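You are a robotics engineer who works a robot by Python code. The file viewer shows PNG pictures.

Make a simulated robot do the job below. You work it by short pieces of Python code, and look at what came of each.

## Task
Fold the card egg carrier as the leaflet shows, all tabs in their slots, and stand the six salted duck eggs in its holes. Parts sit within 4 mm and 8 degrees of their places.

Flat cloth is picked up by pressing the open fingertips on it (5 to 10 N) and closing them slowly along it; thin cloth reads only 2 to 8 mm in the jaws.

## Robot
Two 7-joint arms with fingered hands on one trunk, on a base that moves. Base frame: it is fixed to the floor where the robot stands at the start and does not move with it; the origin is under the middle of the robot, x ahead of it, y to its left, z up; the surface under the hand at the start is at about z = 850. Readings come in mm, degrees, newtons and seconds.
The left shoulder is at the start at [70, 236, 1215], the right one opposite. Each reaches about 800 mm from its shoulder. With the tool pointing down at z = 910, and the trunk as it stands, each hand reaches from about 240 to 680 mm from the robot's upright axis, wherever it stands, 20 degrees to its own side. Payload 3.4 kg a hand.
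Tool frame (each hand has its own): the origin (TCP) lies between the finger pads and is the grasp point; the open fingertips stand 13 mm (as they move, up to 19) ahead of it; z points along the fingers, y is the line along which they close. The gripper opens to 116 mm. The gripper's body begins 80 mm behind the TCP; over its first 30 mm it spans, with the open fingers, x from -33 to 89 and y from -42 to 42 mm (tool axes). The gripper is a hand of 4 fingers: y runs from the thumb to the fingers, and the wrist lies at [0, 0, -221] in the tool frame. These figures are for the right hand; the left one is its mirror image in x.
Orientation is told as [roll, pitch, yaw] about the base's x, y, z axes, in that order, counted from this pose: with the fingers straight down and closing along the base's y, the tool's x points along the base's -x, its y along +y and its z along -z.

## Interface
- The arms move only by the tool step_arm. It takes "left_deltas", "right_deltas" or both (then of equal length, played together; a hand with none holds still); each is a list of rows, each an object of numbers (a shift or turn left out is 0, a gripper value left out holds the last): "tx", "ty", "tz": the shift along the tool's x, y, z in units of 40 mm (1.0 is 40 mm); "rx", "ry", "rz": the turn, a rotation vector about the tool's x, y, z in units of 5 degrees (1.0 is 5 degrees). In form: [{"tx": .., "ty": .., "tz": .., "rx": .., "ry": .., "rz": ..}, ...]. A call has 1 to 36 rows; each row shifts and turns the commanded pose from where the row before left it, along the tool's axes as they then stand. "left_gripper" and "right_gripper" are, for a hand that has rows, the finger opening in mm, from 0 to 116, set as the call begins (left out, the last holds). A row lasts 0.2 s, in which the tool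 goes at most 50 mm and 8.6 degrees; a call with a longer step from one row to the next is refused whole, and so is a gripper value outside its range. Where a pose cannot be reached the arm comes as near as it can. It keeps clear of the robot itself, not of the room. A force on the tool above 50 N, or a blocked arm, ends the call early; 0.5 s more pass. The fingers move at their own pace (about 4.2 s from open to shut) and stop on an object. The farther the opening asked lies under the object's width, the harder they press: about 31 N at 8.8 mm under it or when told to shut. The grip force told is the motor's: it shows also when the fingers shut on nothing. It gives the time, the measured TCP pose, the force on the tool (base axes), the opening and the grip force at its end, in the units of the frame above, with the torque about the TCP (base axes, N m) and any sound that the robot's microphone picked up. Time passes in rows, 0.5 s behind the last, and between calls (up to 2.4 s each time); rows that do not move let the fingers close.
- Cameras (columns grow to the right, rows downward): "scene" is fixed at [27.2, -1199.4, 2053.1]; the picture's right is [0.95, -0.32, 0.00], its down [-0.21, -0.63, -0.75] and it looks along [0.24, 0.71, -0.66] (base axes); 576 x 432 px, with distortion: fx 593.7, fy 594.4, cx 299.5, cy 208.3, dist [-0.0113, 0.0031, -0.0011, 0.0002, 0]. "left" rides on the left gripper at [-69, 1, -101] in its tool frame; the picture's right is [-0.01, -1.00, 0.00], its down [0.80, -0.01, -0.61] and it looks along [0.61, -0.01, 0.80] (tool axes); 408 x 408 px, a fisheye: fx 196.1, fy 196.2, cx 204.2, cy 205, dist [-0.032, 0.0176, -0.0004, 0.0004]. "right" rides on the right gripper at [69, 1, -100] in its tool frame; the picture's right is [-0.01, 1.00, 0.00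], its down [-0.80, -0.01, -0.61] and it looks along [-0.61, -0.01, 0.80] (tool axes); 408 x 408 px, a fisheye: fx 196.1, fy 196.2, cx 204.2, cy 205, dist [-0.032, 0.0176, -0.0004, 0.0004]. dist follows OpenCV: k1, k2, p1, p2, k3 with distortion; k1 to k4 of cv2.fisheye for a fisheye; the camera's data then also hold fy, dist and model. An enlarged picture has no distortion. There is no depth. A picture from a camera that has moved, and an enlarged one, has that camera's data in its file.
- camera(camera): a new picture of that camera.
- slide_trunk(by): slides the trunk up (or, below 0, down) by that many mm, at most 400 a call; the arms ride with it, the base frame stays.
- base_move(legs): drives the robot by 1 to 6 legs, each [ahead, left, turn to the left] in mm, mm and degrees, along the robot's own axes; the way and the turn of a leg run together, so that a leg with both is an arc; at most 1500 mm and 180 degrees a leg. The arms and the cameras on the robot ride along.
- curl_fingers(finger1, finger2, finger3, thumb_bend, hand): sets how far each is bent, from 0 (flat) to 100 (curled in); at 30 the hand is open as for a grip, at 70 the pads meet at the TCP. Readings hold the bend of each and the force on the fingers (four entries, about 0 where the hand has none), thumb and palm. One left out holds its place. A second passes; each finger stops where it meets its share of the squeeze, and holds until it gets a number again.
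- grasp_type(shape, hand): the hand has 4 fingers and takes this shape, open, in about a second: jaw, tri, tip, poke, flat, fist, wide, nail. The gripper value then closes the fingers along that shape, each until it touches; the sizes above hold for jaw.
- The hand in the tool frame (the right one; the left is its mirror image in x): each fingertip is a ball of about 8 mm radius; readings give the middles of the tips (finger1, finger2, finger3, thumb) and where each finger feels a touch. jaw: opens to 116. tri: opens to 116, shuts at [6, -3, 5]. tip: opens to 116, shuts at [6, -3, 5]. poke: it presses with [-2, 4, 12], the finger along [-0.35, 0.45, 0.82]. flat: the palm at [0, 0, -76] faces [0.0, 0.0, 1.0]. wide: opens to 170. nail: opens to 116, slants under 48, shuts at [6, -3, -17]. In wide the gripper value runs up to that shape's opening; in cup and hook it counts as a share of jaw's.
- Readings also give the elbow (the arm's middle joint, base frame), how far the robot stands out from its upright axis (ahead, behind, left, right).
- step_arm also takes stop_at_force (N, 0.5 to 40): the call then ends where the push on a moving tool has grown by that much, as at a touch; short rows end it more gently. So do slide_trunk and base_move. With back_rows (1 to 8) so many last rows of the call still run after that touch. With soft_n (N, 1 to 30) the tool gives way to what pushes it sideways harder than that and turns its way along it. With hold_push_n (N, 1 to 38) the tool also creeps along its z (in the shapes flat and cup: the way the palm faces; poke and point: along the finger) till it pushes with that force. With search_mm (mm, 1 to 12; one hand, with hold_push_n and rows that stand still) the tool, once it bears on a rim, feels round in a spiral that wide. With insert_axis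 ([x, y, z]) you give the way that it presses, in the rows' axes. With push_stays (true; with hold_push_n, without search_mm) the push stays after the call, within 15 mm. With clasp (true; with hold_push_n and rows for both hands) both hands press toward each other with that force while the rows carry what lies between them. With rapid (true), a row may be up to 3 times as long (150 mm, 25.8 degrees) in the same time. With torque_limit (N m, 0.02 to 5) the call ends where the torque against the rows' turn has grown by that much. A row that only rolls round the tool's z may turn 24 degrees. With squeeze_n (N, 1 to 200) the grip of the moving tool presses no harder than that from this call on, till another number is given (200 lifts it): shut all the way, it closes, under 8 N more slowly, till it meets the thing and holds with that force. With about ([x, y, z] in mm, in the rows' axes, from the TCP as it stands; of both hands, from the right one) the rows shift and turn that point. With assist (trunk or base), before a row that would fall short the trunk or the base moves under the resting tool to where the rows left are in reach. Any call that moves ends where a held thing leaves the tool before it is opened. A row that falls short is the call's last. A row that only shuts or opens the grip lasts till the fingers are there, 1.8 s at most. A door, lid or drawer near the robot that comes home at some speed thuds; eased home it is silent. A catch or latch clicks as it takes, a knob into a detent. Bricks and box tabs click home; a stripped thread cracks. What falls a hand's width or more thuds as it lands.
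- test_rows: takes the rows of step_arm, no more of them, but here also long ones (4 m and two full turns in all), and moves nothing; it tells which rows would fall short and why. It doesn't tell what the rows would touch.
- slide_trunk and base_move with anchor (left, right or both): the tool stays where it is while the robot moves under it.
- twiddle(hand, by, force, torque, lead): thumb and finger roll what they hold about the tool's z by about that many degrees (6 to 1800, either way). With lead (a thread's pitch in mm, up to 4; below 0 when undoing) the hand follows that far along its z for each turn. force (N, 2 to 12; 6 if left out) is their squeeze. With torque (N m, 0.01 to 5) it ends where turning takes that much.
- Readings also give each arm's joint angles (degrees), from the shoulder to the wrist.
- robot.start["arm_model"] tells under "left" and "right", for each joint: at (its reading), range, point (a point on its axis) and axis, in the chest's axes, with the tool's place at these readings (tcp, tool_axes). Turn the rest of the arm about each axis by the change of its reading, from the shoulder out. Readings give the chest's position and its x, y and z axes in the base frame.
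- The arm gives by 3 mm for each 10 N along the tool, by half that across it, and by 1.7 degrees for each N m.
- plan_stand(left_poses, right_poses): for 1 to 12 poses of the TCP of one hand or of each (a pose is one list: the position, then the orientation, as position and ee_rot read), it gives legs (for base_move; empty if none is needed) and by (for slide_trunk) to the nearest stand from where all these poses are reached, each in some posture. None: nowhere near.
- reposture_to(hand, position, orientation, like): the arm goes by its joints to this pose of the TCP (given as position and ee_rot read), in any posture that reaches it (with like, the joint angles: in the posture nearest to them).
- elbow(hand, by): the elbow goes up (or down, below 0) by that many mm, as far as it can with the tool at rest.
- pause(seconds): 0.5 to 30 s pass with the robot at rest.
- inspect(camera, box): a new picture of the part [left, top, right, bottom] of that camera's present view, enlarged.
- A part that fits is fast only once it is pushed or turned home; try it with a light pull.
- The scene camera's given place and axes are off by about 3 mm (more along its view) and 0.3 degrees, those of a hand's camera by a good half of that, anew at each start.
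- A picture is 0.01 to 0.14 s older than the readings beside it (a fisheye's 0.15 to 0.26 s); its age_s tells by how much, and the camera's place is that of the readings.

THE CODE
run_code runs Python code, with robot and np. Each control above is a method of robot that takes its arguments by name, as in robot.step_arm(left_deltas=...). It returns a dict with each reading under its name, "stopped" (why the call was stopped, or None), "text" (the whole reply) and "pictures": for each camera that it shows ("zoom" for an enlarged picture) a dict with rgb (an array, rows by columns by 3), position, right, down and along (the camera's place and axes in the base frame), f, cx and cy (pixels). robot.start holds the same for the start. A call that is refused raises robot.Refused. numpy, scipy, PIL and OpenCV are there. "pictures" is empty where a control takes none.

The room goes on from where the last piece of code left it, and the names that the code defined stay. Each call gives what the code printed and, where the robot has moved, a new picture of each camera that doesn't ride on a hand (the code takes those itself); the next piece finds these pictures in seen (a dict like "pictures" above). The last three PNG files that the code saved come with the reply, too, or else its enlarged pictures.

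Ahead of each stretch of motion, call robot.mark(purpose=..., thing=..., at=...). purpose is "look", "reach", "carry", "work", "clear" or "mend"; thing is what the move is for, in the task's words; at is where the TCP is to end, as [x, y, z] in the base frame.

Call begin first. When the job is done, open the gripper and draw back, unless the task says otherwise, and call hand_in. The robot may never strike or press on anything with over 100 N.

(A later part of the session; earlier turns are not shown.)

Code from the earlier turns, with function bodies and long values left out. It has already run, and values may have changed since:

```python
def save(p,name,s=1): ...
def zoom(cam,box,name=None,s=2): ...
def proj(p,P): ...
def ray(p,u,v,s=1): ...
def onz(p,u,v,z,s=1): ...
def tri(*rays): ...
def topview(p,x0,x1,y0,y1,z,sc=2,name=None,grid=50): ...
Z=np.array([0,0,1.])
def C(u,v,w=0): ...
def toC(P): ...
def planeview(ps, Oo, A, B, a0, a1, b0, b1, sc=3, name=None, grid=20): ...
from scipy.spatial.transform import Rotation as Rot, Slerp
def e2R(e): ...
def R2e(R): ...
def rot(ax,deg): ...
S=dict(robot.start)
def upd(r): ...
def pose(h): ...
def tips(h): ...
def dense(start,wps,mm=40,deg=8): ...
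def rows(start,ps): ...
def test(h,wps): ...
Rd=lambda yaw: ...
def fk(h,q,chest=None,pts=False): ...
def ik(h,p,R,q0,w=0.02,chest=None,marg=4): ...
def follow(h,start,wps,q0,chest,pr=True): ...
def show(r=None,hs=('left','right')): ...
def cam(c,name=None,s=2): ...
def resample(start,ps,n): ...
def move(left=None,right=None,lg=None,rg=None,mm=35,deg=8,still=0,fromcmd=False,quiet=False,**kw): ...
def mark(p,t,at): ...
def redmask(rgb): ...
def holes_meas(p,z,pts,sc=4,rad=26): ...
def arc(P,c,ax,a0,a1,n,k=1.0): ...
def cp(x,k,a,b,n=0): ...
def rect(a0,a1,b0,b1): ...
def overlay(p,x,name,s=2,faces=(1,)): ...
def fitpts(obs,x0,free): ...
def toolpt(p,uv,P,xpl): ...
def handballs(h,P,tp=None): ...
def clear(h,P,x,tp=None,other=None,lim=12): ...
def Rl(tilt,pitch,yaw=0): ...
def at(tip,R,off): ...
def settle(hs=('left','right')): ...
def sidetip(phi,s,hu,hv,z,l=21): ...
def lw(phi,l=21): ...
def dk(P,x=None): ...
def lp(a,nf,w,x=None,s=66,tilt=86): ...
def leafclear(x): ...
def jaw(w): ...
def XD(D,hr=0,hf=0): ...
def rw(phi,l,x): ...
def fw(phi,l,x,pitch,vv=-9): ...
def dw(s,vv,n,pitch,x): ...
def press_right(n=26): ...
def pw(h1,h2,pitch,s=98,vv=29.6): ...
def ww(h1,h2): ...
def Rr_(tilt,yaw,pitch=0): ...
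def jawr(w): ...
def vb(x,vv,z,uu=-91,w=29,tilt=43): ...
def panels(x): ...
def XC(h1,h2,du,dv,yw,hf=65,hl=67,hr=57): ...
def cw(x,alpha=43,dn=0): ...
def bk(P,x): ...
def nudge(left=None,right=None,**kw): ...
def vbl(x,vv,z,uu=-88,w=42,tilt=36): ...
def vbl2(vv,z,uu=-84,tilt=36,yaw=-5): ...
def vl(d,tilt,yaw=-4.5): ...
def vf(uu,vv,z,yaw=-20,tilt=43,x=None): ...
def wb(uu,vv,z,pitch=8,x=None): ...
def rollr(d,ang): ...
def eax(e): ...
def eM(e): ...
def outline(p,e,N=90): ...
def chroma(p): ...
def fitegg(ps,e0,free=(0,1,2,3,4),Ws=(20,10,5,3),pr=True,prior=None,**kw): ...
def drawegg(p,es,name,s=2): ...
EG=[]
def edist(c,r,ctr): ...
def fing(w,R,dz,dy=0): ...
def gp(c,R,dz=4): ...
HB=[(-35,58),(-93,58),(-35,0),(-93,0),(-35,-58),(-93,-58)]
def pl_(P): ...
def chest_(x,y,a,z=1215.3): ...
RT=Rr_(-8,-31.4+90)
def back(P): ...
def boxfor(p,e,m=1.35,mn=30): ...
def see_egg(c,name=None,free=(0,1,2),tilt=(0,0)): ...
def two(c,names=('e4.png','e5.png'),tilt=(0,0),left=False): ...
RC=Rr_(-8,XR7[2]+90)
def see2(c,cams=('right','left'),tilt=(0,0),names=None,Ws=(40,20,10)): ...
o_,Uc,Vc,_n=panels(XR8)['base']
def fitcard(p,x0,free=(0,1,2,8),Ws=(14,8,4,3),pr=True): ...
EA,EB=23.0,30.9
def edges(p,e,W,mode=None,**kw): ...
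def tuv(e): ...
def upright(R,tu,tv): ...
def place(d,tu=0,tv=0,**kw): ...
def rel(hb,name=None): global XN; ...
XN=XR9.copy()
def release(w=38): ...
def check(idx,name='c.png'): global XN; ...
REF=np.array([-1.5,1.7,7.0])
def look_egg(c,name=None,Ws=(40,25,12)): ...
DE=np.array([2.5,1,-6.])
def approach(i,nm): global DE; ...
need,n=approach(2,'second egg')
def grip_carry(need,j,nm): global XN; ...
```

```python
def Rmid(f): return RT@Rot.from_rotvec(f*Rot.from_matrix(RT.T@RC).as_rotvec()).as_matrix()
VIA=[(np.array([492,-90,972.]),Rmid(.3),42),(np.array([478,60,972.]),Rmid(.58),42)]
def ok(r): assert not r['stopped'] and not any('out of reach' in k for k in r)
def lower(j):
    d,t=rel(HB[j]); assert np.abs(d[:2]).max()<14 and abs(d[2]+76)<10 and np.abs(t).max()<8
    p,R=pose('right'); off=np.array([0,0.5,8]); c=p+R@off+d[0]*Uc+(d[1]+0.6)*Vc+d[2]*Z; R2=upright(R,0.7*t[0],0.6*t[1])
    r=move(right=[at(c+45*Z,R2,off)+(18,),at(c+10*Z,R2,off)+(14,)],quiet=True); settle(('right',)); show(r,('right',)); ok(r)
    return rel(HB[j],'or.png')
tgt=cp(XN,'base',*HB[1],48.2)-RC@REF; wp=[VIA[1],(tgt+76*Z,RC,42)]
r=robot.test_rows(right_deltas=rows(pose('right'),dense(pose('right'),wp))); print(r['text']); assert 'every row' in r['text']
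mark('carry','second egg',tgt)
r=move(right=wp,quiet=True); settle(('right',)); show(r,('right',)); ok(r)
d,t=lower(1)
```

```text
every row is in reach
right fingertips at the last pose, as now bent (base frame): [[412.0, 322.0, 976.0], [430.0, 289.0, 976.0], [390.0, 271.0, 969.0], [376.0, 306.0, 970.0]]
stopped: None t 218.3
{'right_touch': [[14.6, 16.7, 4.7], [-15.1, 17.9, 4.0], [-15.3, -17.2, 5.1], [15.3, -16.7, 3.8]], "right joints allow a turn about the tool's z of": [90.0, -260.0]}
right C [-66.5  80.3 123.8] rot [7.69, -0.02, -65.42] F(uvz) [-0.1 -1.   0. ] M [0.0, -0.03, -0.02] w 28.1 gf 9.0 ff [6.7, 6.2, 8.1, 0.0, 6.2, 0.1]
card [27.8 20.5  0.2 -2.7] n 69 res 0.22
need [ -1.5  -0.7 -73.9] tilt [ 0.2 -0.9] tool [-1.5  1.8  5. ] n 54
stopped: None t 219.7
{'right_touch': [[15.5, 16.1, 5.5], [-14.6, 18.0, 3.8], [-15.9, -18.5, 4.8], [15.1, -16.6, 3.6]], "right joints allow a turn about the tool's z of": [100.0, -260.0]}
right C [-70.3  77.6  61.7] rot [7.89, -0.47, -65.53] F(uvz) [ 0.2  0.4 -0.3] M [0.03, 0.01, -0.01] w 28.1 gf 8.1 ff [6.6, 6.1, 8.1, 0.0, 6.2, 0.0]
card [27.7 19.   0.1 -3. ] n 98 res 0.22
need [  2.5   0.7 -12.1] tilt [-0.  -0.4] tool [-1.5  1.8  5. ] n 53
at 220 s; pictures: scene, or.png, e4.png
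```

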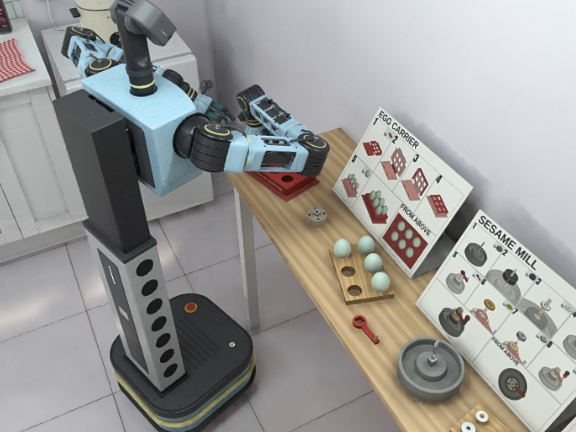

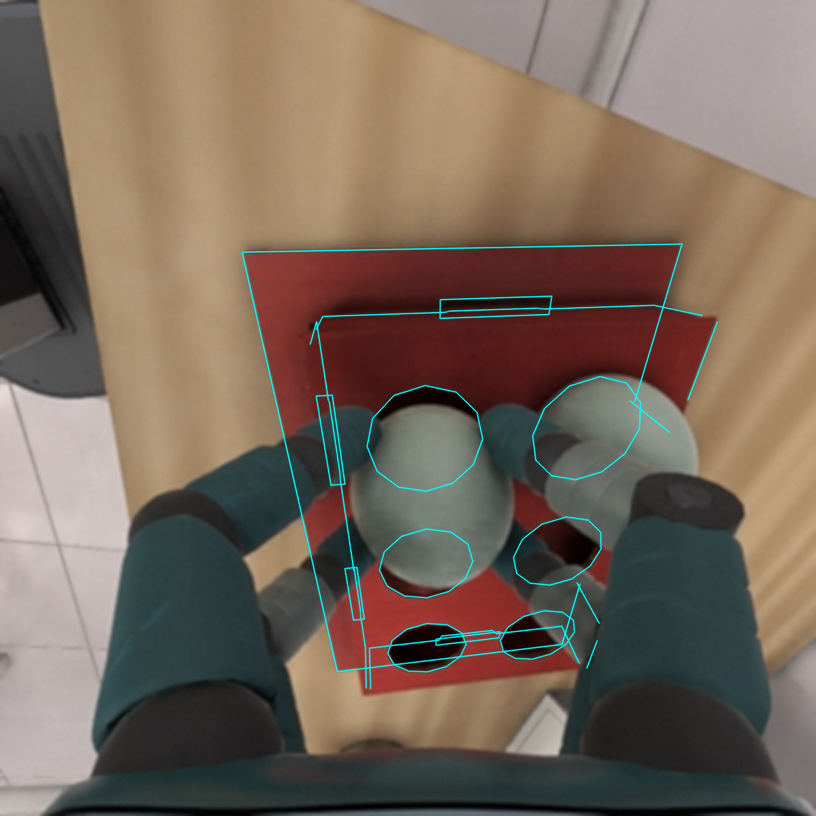

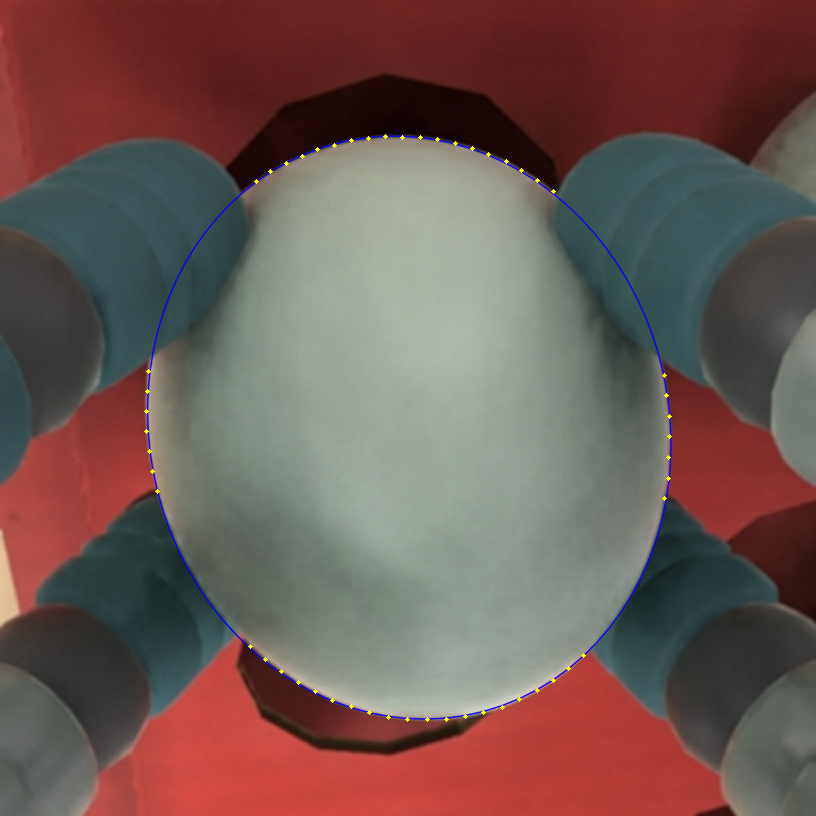

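```python
def place(d,tu=0,tv=0,**kw):
    p,R=pose('right'); off=np.array([0,0.5,8]); c=p+R@off; R2=upright(R,tu,tv); d=np.asarray(d,float)
    a=at(c+d[0]*Uc+d[1]*Vc+min(d[2]+5,-0.5)*Z,R2,off); b=at(c+d[0]*Uc+d[1]*Vc+d[2]*Z,R2,off)
    r=move(right=[a+(4.5,),b+(1.7,)],quiet=True,**kw); settle(('right',)); print(r['stopped'],r.get('heard'),r.get('right_mean force'),S['right_finger forces']); return r
def check(idx,name='c.png'):
    global XN
    pr=cam('right'); uv=proj(pr,np.array([cp(XN,'base',u,v,10) for u in (0,-146) for v in (-112,112)])); c=(uv.max(0)+uv.min(0))/2; hh=min((uv.max(0)-uv.min(0)).max()/2+8,105); c=np.clip(c,hh,408-hh)
    zr=zoom('right',[int(c[0]-hh),int(c[1]-hh),int(c[0]+hh),int(c[1]+hh)]); XN=fitcard(zr,XN,Ws=(8,5,4,3)); es=[]
    for i in idx:
        e0=np.r_[cp(XN,'base',*HB[i],48),0,0,EA,EB]; z_=zoom('right',boxfor(pr,e0,mn=34))
        try:
            e=fitegg([z_],e0,free=(0,1),Ws=(25,12),pr=False); z_['_E']=[]; e=fitegg([z_],e,Ws=(10,6,4),pr=False); es.append(e)
            print(i,'at',(bk(e[:3],XN)-[*HB[i],0]).round(1),'tilt',tuv(e),'n',len(z_['_E'][-1]))
        except Exception as ex: print(i,'no fit')
    drawegg(zr,es,name)
def seat(j,d,t,w=36):
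    r=place((d[0],d[1]+0.6,d[2]-1.5),0.6*t[0],0.5*t[1],stop_at_force=2.5,still=1)
    d,t=rel(HB[j],'or.png')
    assert np.abs(d[:2]).max()<2.2 and abs(d[2])<2 and np.abs(t).max()<4
    release(w); check(range(j+1))
seat(1,d,t)
```

```text
stopped in row 7 (right hand): the force on the tool changed by as much as was asked; the commanded pose now lies on the row's line, as far along as the tool got None None [6.7, 6.5, 8.3, 0.0, 6.6, 0.0]
card [29.6 20.5  0.1 -1.8] n 99 res 0.23
need [ 0.7 -1.1 -0.2] tilt [-0. -0.] tool [-1.5  1.7  4.9] n 52
stopped: None t 224.2
{"right joints allow a turn about the tool's z of": [90.0, -260.0]}
right C [-66.2  80.4 122.6] rot [8.01, -0.51, -65.52] F(uvz) [-0.4 -0.1 -0.5] M [-0.01, 0.01, 0.01] w 36.2 gf 0.0 ff [0.1, 0.0, 0.0, 0.0, 0.0, 0.0]
card [29.9 19.7 -0.1  0.8] n 110 res 0.16
0 at [-2.3  1.5 50.2] tilt [-1.7 -0.4] n 65
1 at [-0.7  1.3 49.2] tilt [-0.1  0.6] n 83
at 224 s; pictures: scene, or.png, e4.png, c.png
```

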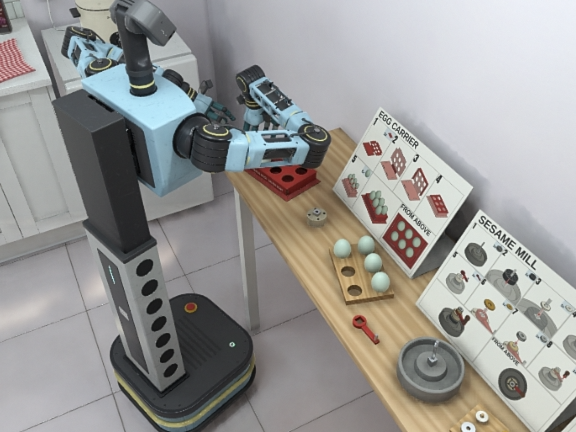

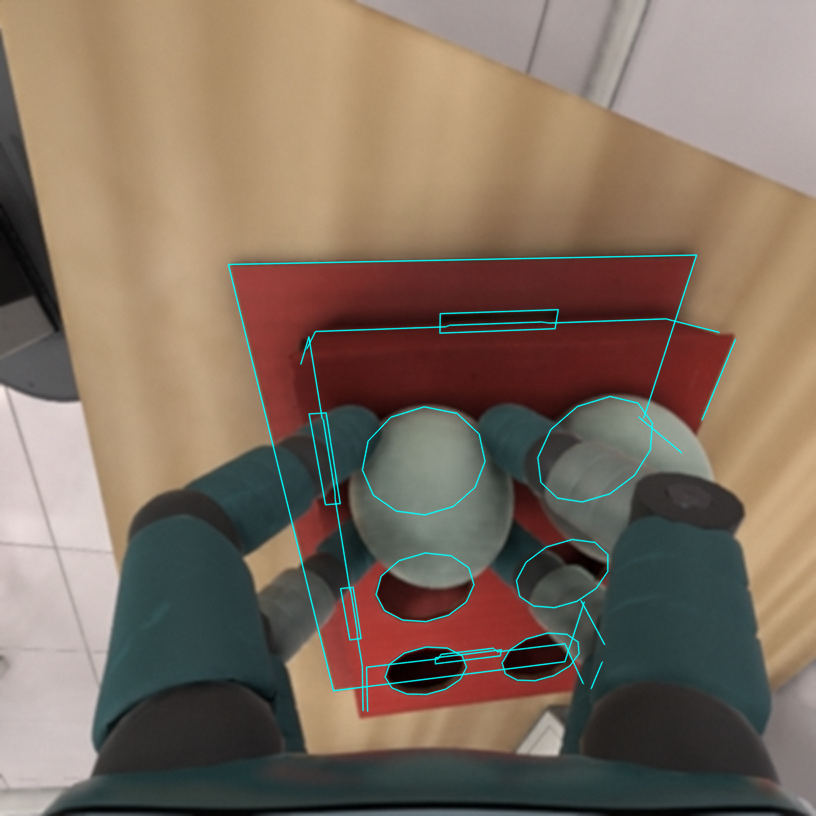

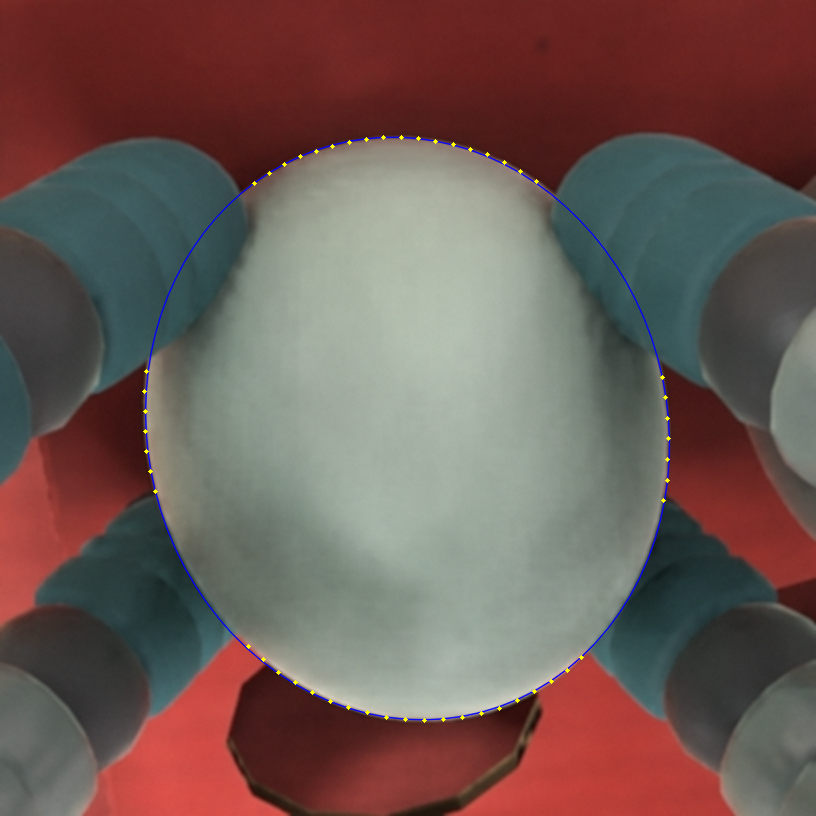

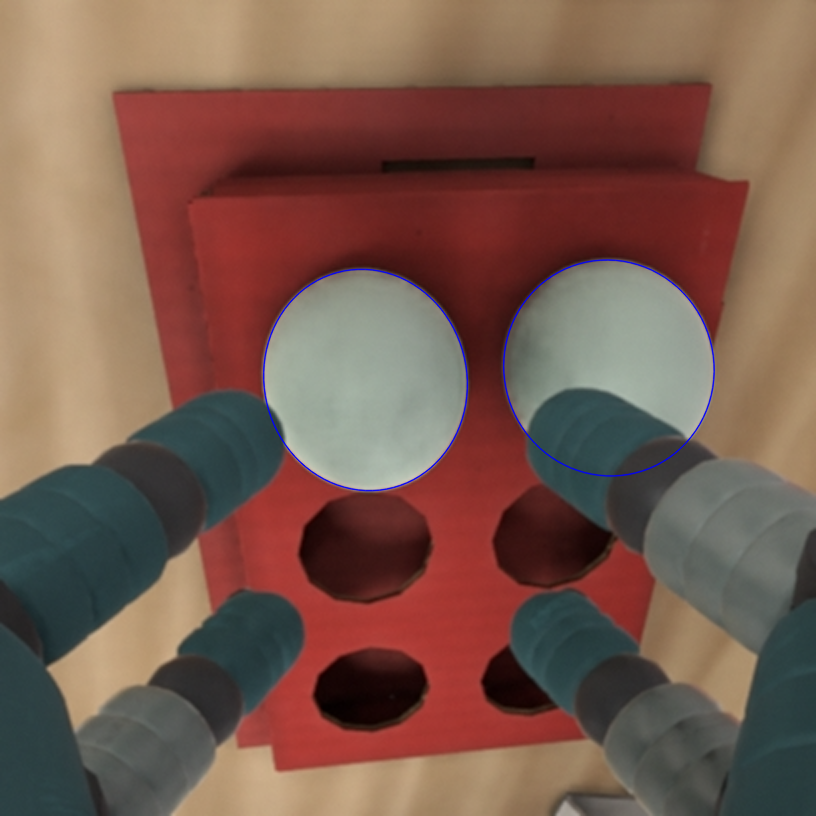

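```python
def go(wp,**kw):
    r=robot.test_rows(right_deltas=rows(pose('right'),dense(pose('right'),wp))); assert 'every row' in r['text'], r['text']
    r=move(right=wp,quiet=True,**kw); settle(('right',)); ok(r)
    if r.get('heard'): print('heard',r['heard'])
    return r
def approach(i,nm):
    global DE
    c=EG[i][:3]+DE; c[2]=886; g=gp(c,RT,68); mark('reach',nm,gp(c,RT)[0])
    go(([VIA[1],VIA[0]] if i%2==0 else [(np.array([485,60,972.]),Rmid(.58),42)])+[g+(42,)],rg=50)
    c1,n=look_egg(c,'a1.png'); print('off',(c1-c).round(1),S['right_joint angles']); assert n>35 and np.linalg.norm(c1-c)<14 and abs(c1[2]-886)<6
    tgt=c1-RT@REF
    go([(tgt+36*Z,RT,22),(tgt+2*Z,RT,14)]); print(S['right_finger forces'])
    c2,n=look_egg(c1,'a2.png',Ws=(25,12)); p,R=pose('right'); need=c2-R@REF-p; print('need',need.round(1)); DE=c2-EG[i][:3]
    assert n>35 and np.abs(need[:2]).max()<5 and abs(need[2])<7
    return need
def grip_carry(need,i,j,nm):
    p,R=pose('right')
    r=move(right=[(p+need+0.7*Z,R)],rg=0,squeeze_n=8,still=5,quiet=True); settle(('right',)); print(S['right_grip_width'],S['right_finger forces'],r.get('heard'))
    assert 22<S['right_grip_width']<33 and sum(f>2 for f in S['right_finger forces'])>=3
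    p,R=pose('right'); tgt=cp(XN,'base',*HB[j],48.2)-RC@REF; tgt[2]=902.5; mark('carry',nm,tgt)
    go([(p+20*Z,R,12),(p+78*Z,R,30)]+(VIA if i%2==0 else [(np.array([490,50,974.]),Rmid(.6),42)])+[(tgt+74*Z,RC,42)])
    return lower(j)
need=approach(0,'third egg'); d,t=grip_carry(need,0,2,'third egg')
```

```text
egg [ 502.6 -153.   887.5    0.     0.    23.    30.9] n [90] res 0.04
off [ 1.  -1.   1.5] [61.0, 119.6, -76.9, 129.3, 86.9, -66.0, 47.7]
[0.1, 0.0, 0.0, 0.1, 0.0, 0.0]
egg [ 501.4 -151.   884.8    0.     0.    23.    30.9] n [90] res 0.08
need [-0.8  1.3 -4.2]
27.6 [3.9, 4.5, 4.9, 0.0, 4.0, 0.0] None
card [30.3 19.4 -0.  -2.8] n 86 res 0.22
need [  4.6  -0.2 -68.2] tilt [ 0.  -1.1] tool [-2.3  1.2  8.2] n 50
stopped: None t 237.5
{'right_touch': [[15.7, 15.2, 5.0], [-15.3, 17.2, 5.6], [-15.1, -18.5, 5.6], [14.9, -15.6, 5.4]], "right joints allow a turn about the tool's z of": [120.0, -240.0]}
right C [-2.6 23.6 63. ] rot [8.45, -0.67, -65.57] F(uvz) [ 0.4  0.  -0.6] M [-0.01, 0.0, -0.02] w 27.8 gf 8.3 ff [6.0, 6.1, 6.4, 0.0, 5.4, 0.1]
card [29.5 18.8  0.3 -2.8] n 43 res 0.16
need [ -5.3  -2.6 -10.2] tilt [-1.8 -0.5] tool [-2.3  1.2  8.1] n 48
at 237 s; pictures: scene, a2.png, or.png, e4.png
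```

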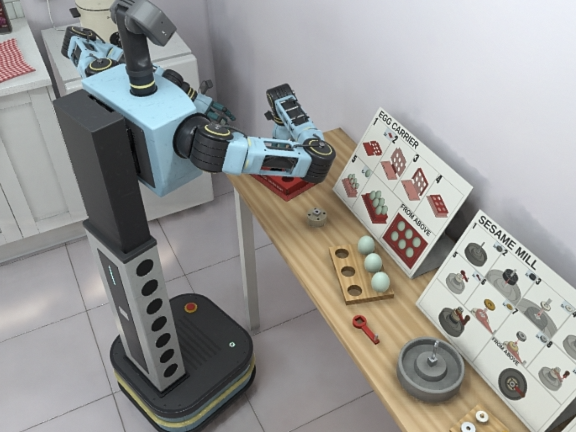

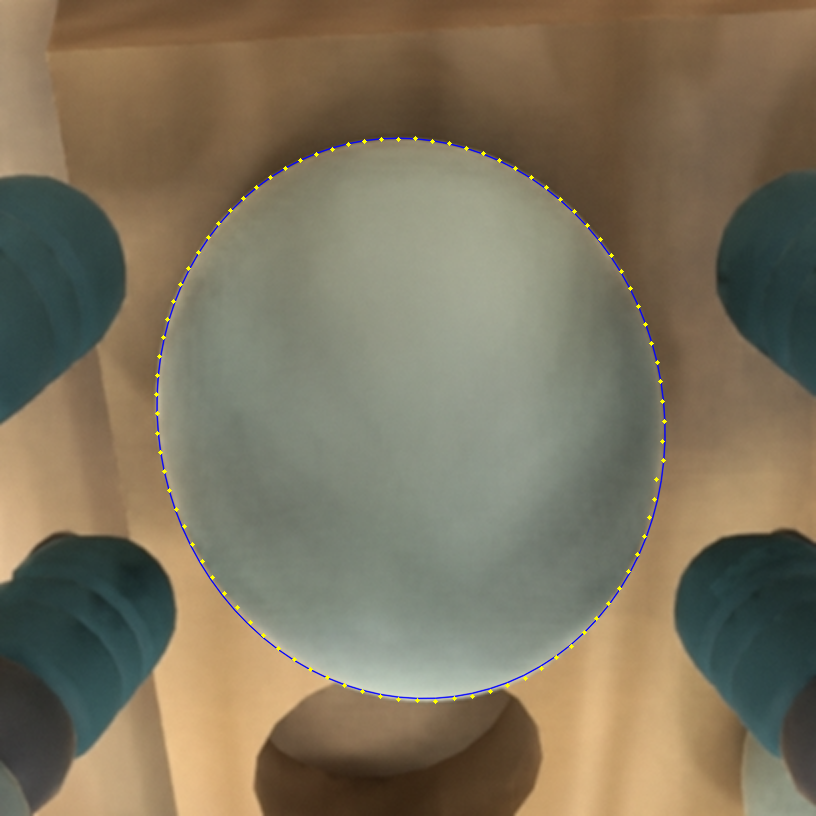

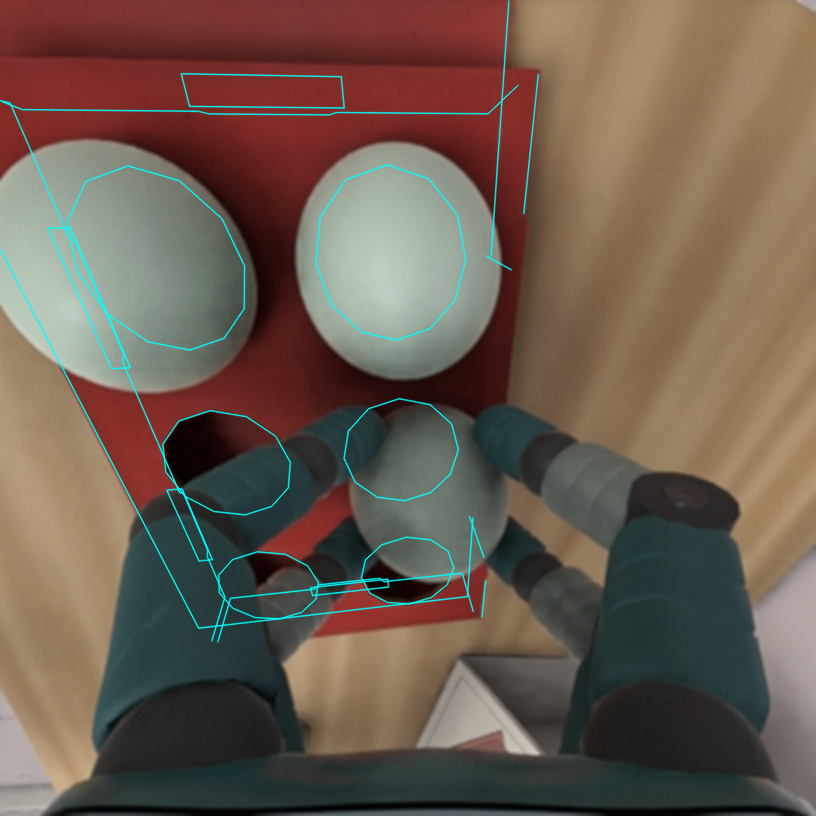

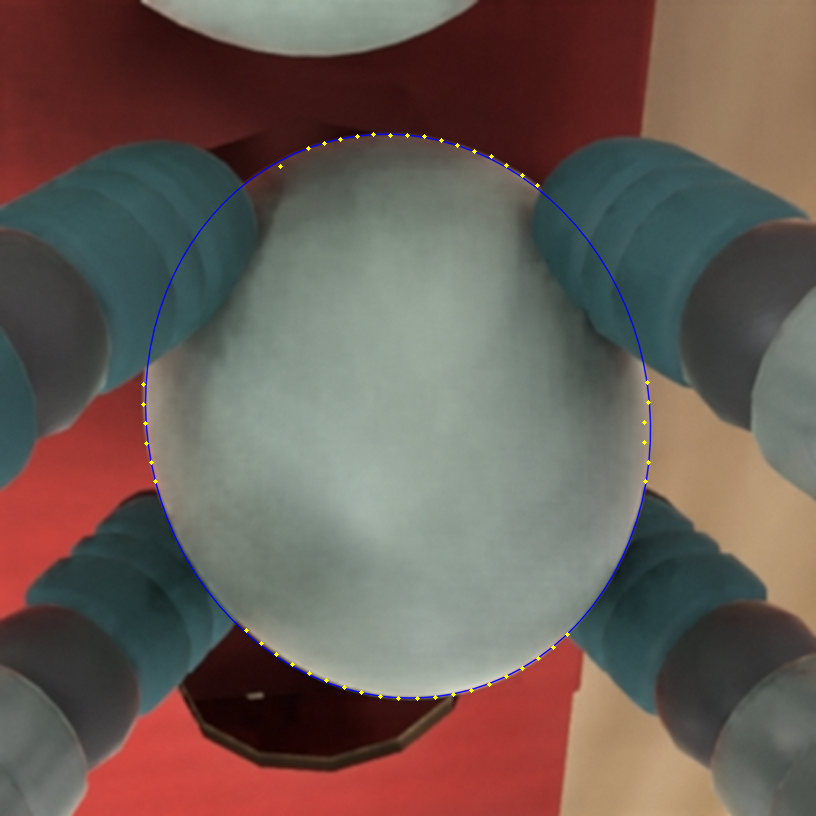

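```python
seat(2,d,t,38)
```

```text
stopped in row 6 (right hand): the force on the tool changed by as much as was asked; the commanded pose now lies on the row's line, as far along as the tool got None None [6.1, 6.3, 6.6, 0.0, 5.5, 0.1]
card [30.  17.6  0.1 -2. ] n 50 res 0.16
need [-0.1 -1.2 -2. ] tilt [-0.7  0.8] tool [-2.1  1.2  7.8] n 41
Traceback (most recent call last):
  File "code135", line 1, in <module>
    seat(2,d,t,38)
    ~~~~^^^^^^^^^^
  File "code133", line 19, in seat
    assert np.abs(d[:2]).max()<2.2 and abs(d[2])<2 and np.abs(t).max()<4
           ^^^^^^^^^^^^^^^^^^^^^^^^^^^^^^^^^^^^^^^^^^^^^^^^^^^^^^^^^^^^^
AssertionError
at 239 s; pictures: scene, or.png, e4.png
```

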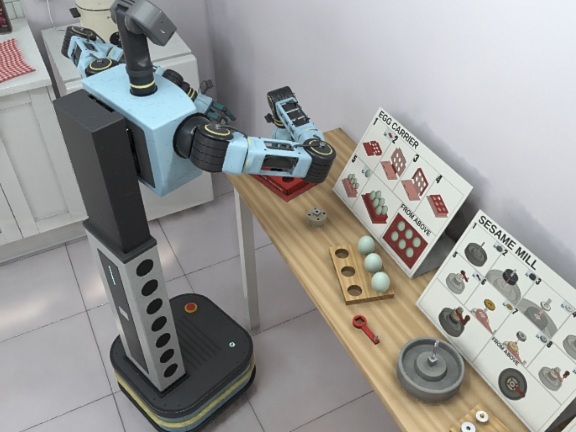

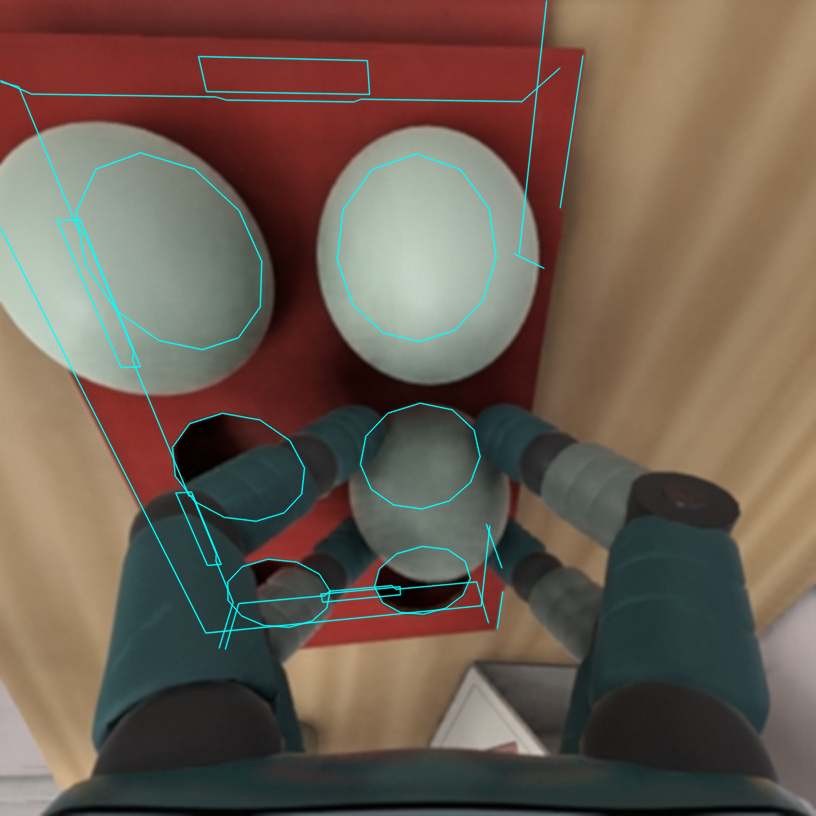

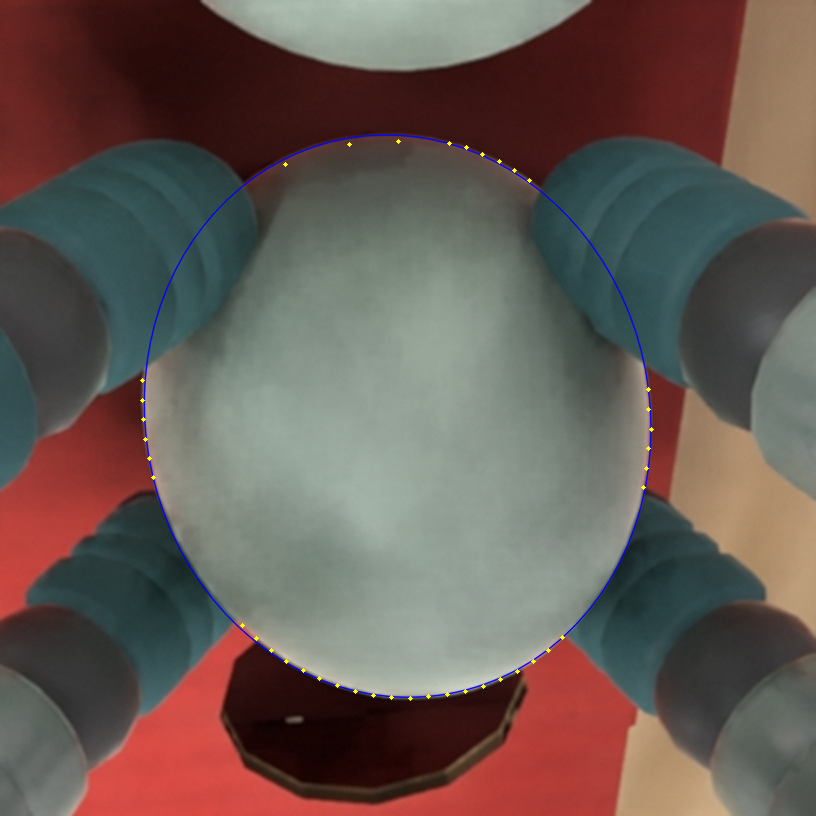

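```python
r=nudge(right=(0,-0.4,-1.4),mm=1.5,still=2,quiet=True); print(r.get('right_mean force'),r.get('heard'))
d,t=rel(HB[2])
if abs(d[2])<2 and np.abs(t).max()<4:
    release(38); check(range(3))
```

```text
[-0.27, -0.55, -0.17] None
card [29.4 17.8  0.1 -2.7] n 50 res 0.19
need [-0.3 -1.2 -1.7] tilt [-1.5  1.2] tool [-2.3  1.3  7.9] n 44
stopped: None t 242.7
{"right joints allow a turn about the tool's z of": [110.0, -240.0]}
right C [ -7.6  22.1 124.6] rot [7.15, -0.67, -65.57] F(uvz) [-0.3  0.5 -0.5] M [-0.03, -0.02, -0.01] w 38.8 gf 0.0 ff [0.0, 0.1, 0.1, 0.0, 0.1, 0.0]
card [29.4 19.1 -0.1 -1.5] n 98 res 0.25
0 at [-0.4  0.1 50.9] tilt [0.1 0.7] n 90
1 at [ 1.1  0.1 50.7] tilt [-0.4 -0.4] n 90
2 at [-0.2  1.6 51.3] tilt [-0.1  0.8] n 77
at 243 s; pictures: scene, c.png
```

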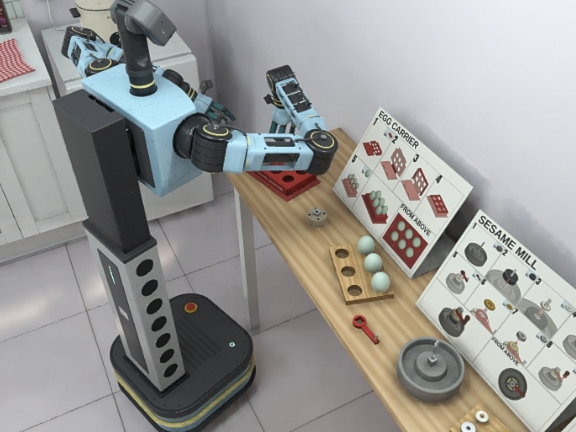

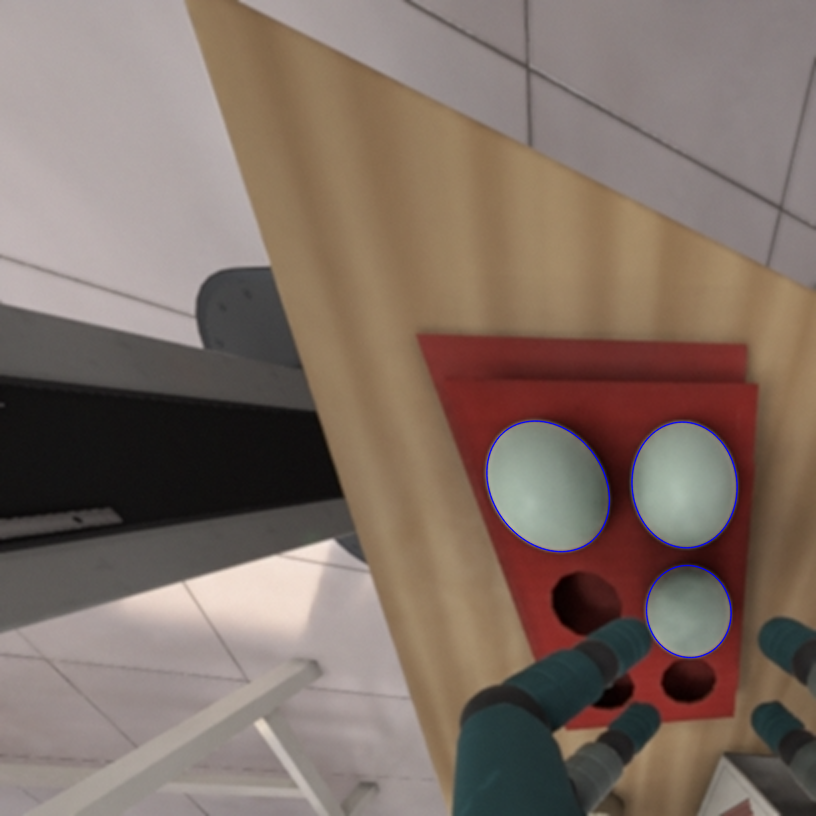

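```python
def seat(j,d,t,w=36):
    r=place((d[0],d[1]+0.6,d[2]-1.5),0.6*t[0],0.5*t[1],stop_at_force=2.5,still=1)
    d,t=rel(HB[j],'or.png')
    assert np.abs(d[:2]).max()<2.2 and -3<d[2]<2 and np.abs(t).max()<4
    release(w); check(range(j+1))
def lower(j):
    d,t=rel(HB[j]); assert np.abs(d[:2]).max()<14 and abs(d[2]+74)<10 and np.abs(t).max()<8
    p,R=pose('right'); off=np.array([0,0.5,8]); c=p+R@off+(0.7*d[0]-(1 if j%2 else 0))*Uc+(0.7*d[1]-0.5)*Vc+d[2]*Z; R2=upright(R,0.6*t[0],0.5*t[1])
    r=move(right=[at(c+45*Z,R2,off)+(18,),at(c+12*Z,R2,off)+(14,)],quiet=True); settle(('right',)); print(S['right_finger forces']); ok(r)
    return rel(HB[j],'or.png')
need=approach(1,'fourth egg'); d,t=grip_carry(need,1,3,'fourth egg')
```

```text
egg [ 567.2 -159.3  887.7    0.     0.    23.    30.9] n [90] res 0.03
off [-1.3  0.6  1.7] [59.5, 108.5, -72.1, 114.1, 88.4, -69.7, 43.2]
[0.0, 0.1, 0.1, 0.0, 0.0, 0.1]
egg [ 567.8 -159.7  884.4    0.     0.    23.    30.9] n [83] res 0.08
need [-0.7 -2.1 -4.5]
29.5 [4.4, 3.8, 4.9, 0.0, 3.7, 0.0] None
card [30.8 17.3 -0.2 -3. ] n 56 res 0.19
need [  1.4  -0.1 -74.9] tilt [ 0.  -1.3] tool [-0.4  1.7  5.9] n 54
[6.6, 5.4, 7.0, 0.0, 5.1, 0.0]
card [31.1 16.6 -0.1 -3.1] n 42 res 0.18
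need [  1.3  -0.6 -11.8] tilt [-0.5 -0.9] tool [-0.4  1.7  5.8] n 54
at 256 s; pictures: scene, a2.png, or.png, e4.png
```

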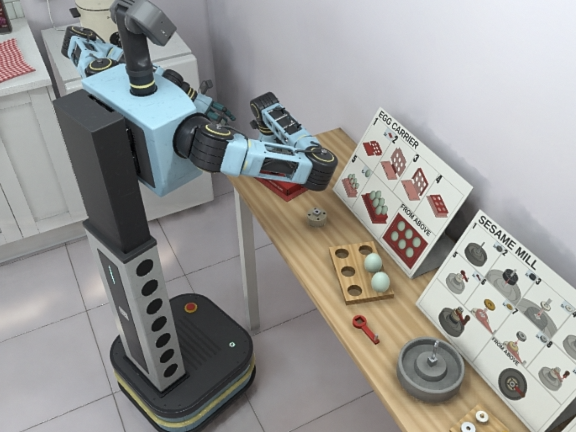

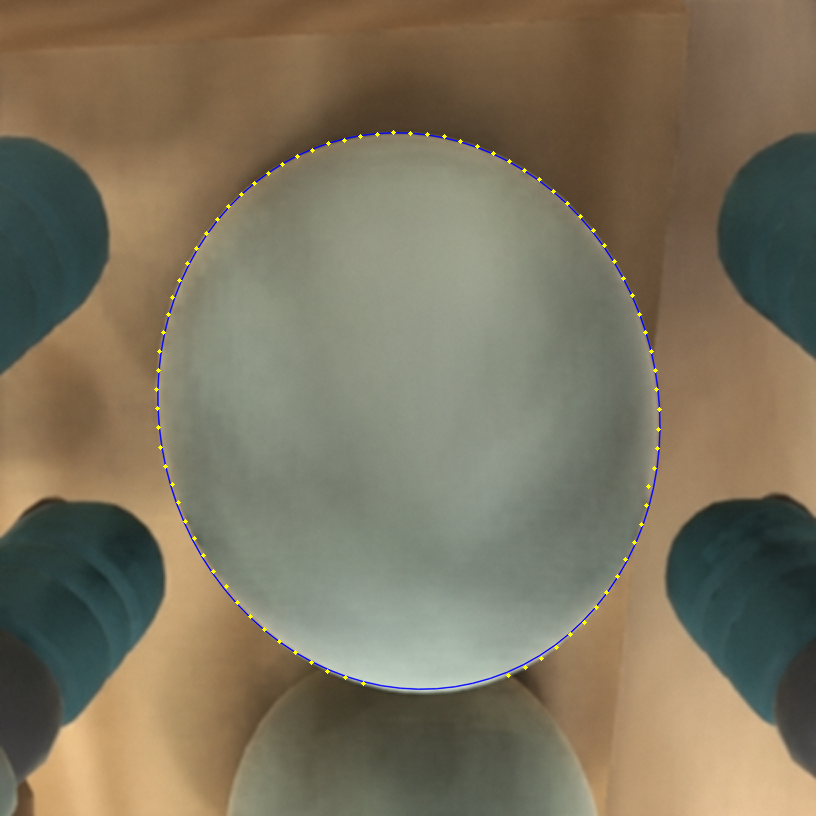

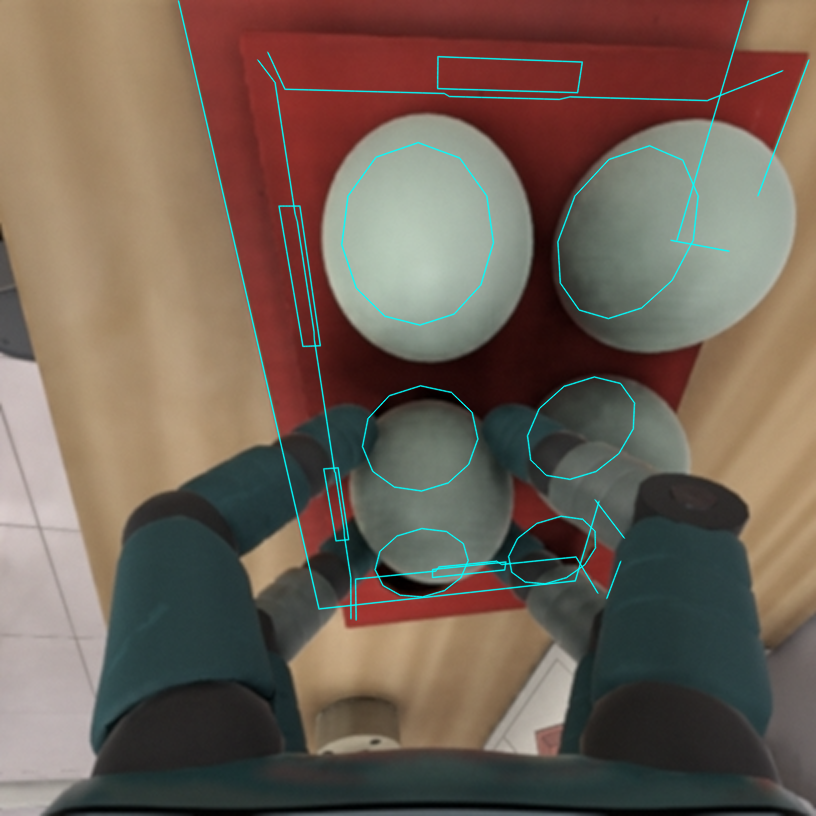

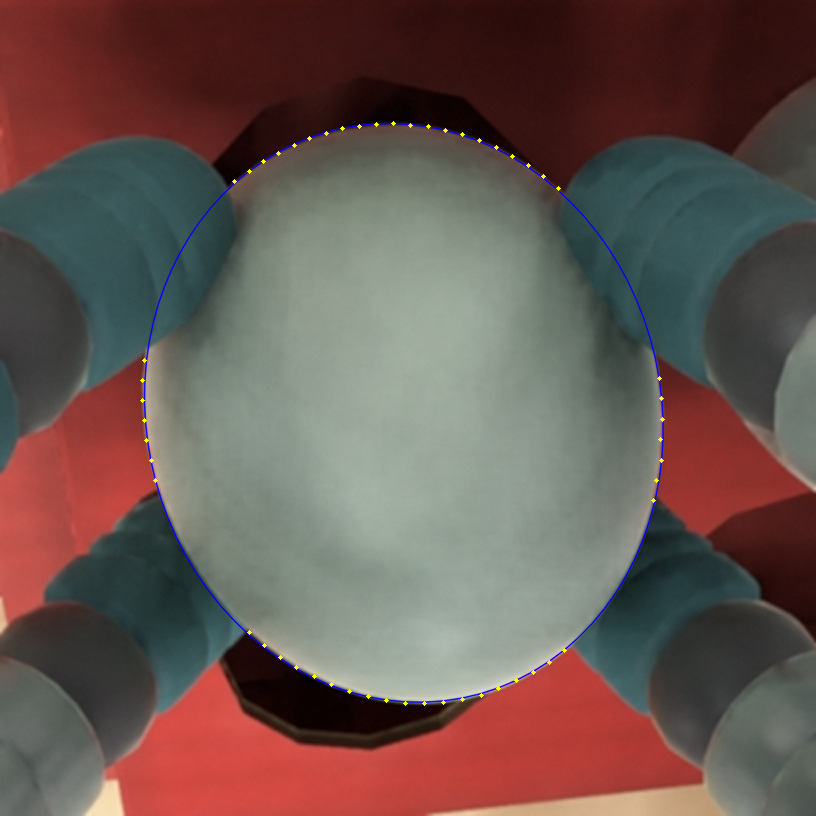

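```python
seat(3,d,t,38)
```

```text
stopped in row 6 (right hand): the force on the tool changed by as much as was asked; the commanded pose now lies on the row's line, as far along as the tool got None None [6.8, 5.8, 7.4, 0.0, 5.7, 0.0]
card [31.1 17.6  0.1 -2.8] n 42 res 0.17
need [ 0.9 -1.6 -0.8] tilt [ 2.4 -0.1] tool [-0.8  1.5  5.9] n 36
stopped: None t 260.1
{"right joints allow a turn about the tool's z of": [100.0, -250.0]}
right C [-66.   18.7 124.5] rot [8.04, -1.12, -65.4] F(uvz) [ 0.  -0.2  0. ] M [0.01, 0.01, -0.03] w 38.4 gf 0.1 ff [0.1, 0.1, 0.0, 0.0, 0.0, 0.0]
card [29.5 16.3 -0.1  0.9] n 75 res 0.16
0 at [-2.1  0.2 50.2] tilt [-0.2 -0. ] n 90
1 at [-0.7  0.2 49.9] tilt [0.4 0.9] n 90
2 at [-2.1  1.8 50.8] tilt [-0.7  0.5] n 55
3 at [-0.6  1.7 50.3] tilt [0.1 1.1] n 73
at 260 s; pictures: scene, or.png, e4.png, c.png
```

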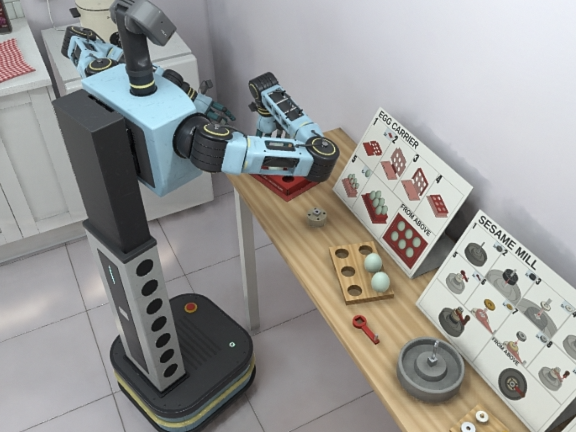

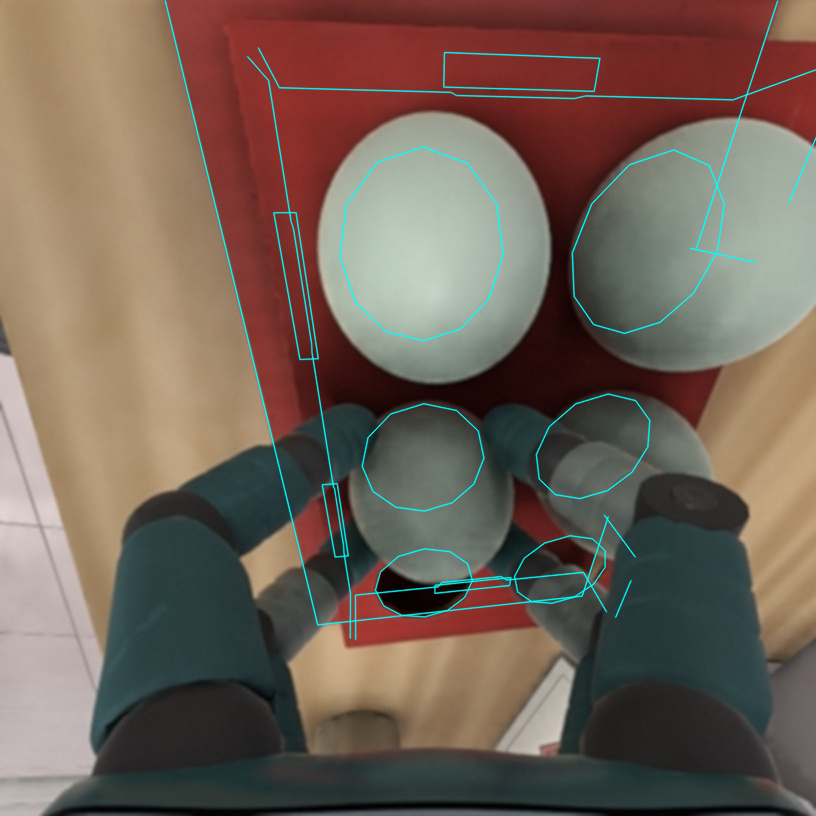

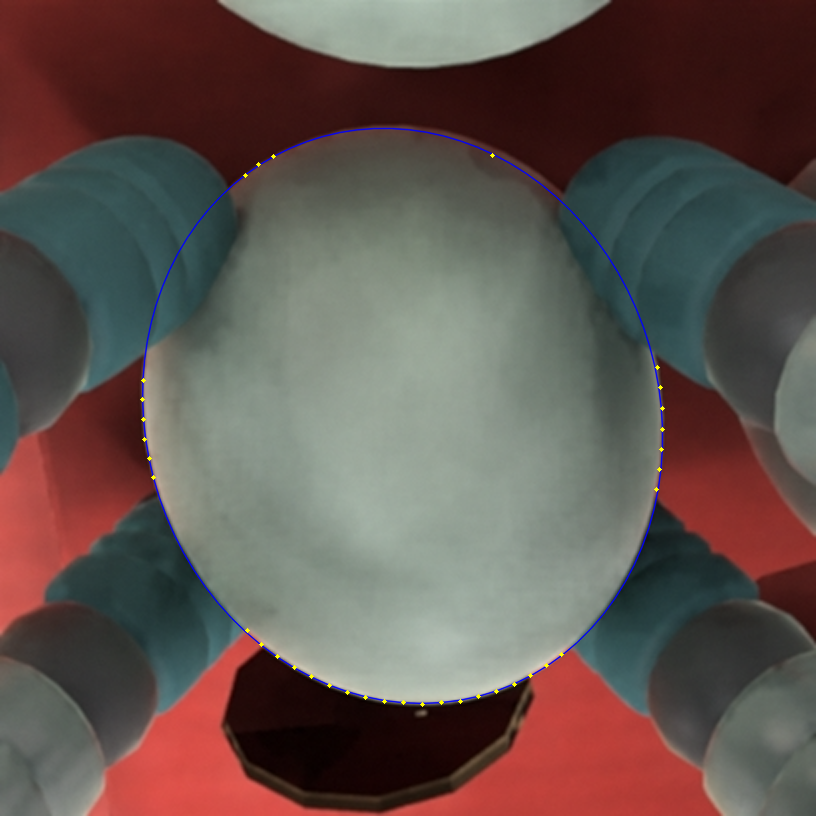

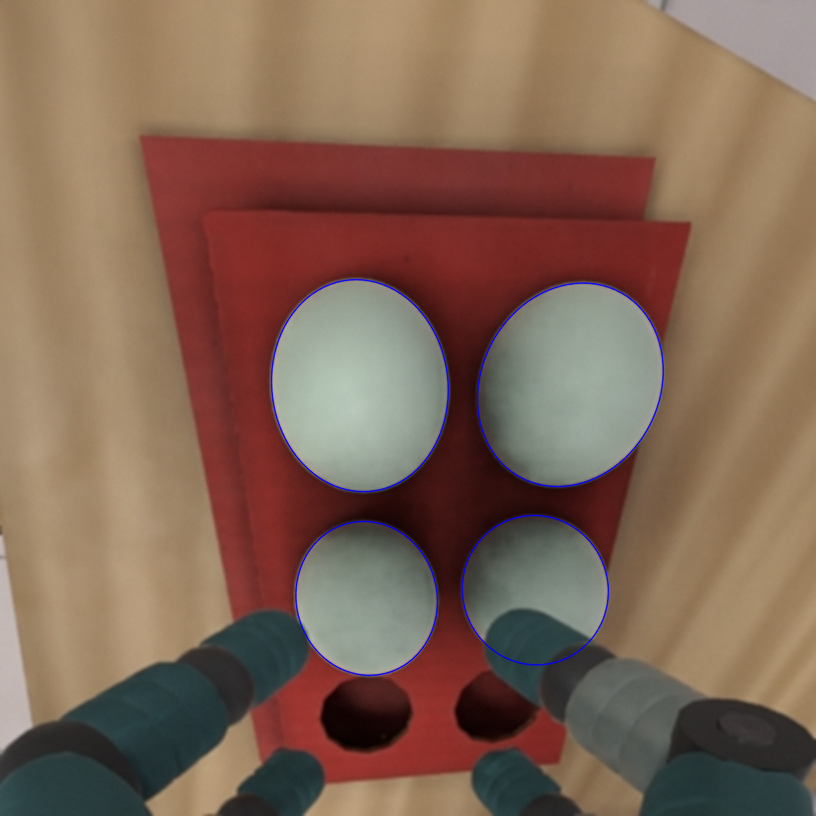

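```python
def viaNb(j):
    p,R=pose('right'); pr=cam('right'); out=[]
    for c in (cp(XN,'base',*HB[j-2],49),p+R@REF):
        e0=np.r_[c,0,0,EA,EB]; z_=zoom('right',boxfor(pr,e0)); e=fitegg([z_],e0,free=(0,1),Ws=(25,12),pr=False); out.append(fitegg([z_],e,Ws=(10,6,4),pr=False))
    d=bk(out[0][:3],XN)-bk(out[1][:3],XN)-[0,58,0]; print('need by neighbour',d.round(1)); return d
need=approach(3,'fifth egg'); d,t=grip_carry(need,3,4,'fifth egg'); d2=viaNb(4)
```

```text
egg [ 559.5 -225.5  886.7    0.     0.    23.    30.9] n [90] res 0.03
off [0.5 1.3 0.7] [56.9, 114.9, -74.8, 108.9, 94.0, -64.3, 31.0]
[0.1, 0.1, 0.0, 0.0, 0.0, 0.0]
egg [ 559.9 -228.   884.7    0.     0.    23.    30.9] n [82] res 0.08
need [ 0.8 -0.9 -3.9]
27.8 [3.9, 3.4, 4.7, 0.1, 3.4, 0.1] None
card [30.5 15.2 -0.  -3. ] n 60 res 0.07
need [  2.5  -3.2 -73.6] tilt [-1.1 -1. ] tool [-1.7  1.4  9. ] n 42
[6.1, 5.8, 6.8, 0.1, 5.0, 0.1]
card [29.3 17.3  0.1 -3. ] n 38 res 0.13
need [ -0.8   4.7 -10.3] tilt [ 0.2 -0.8] tool [-1.9  1.3  9.2] n 51
need by neighbour [-1.3  4.8 -9.3]
at 273 s; pictures: scene, a2.png, or.png, e4.png
```

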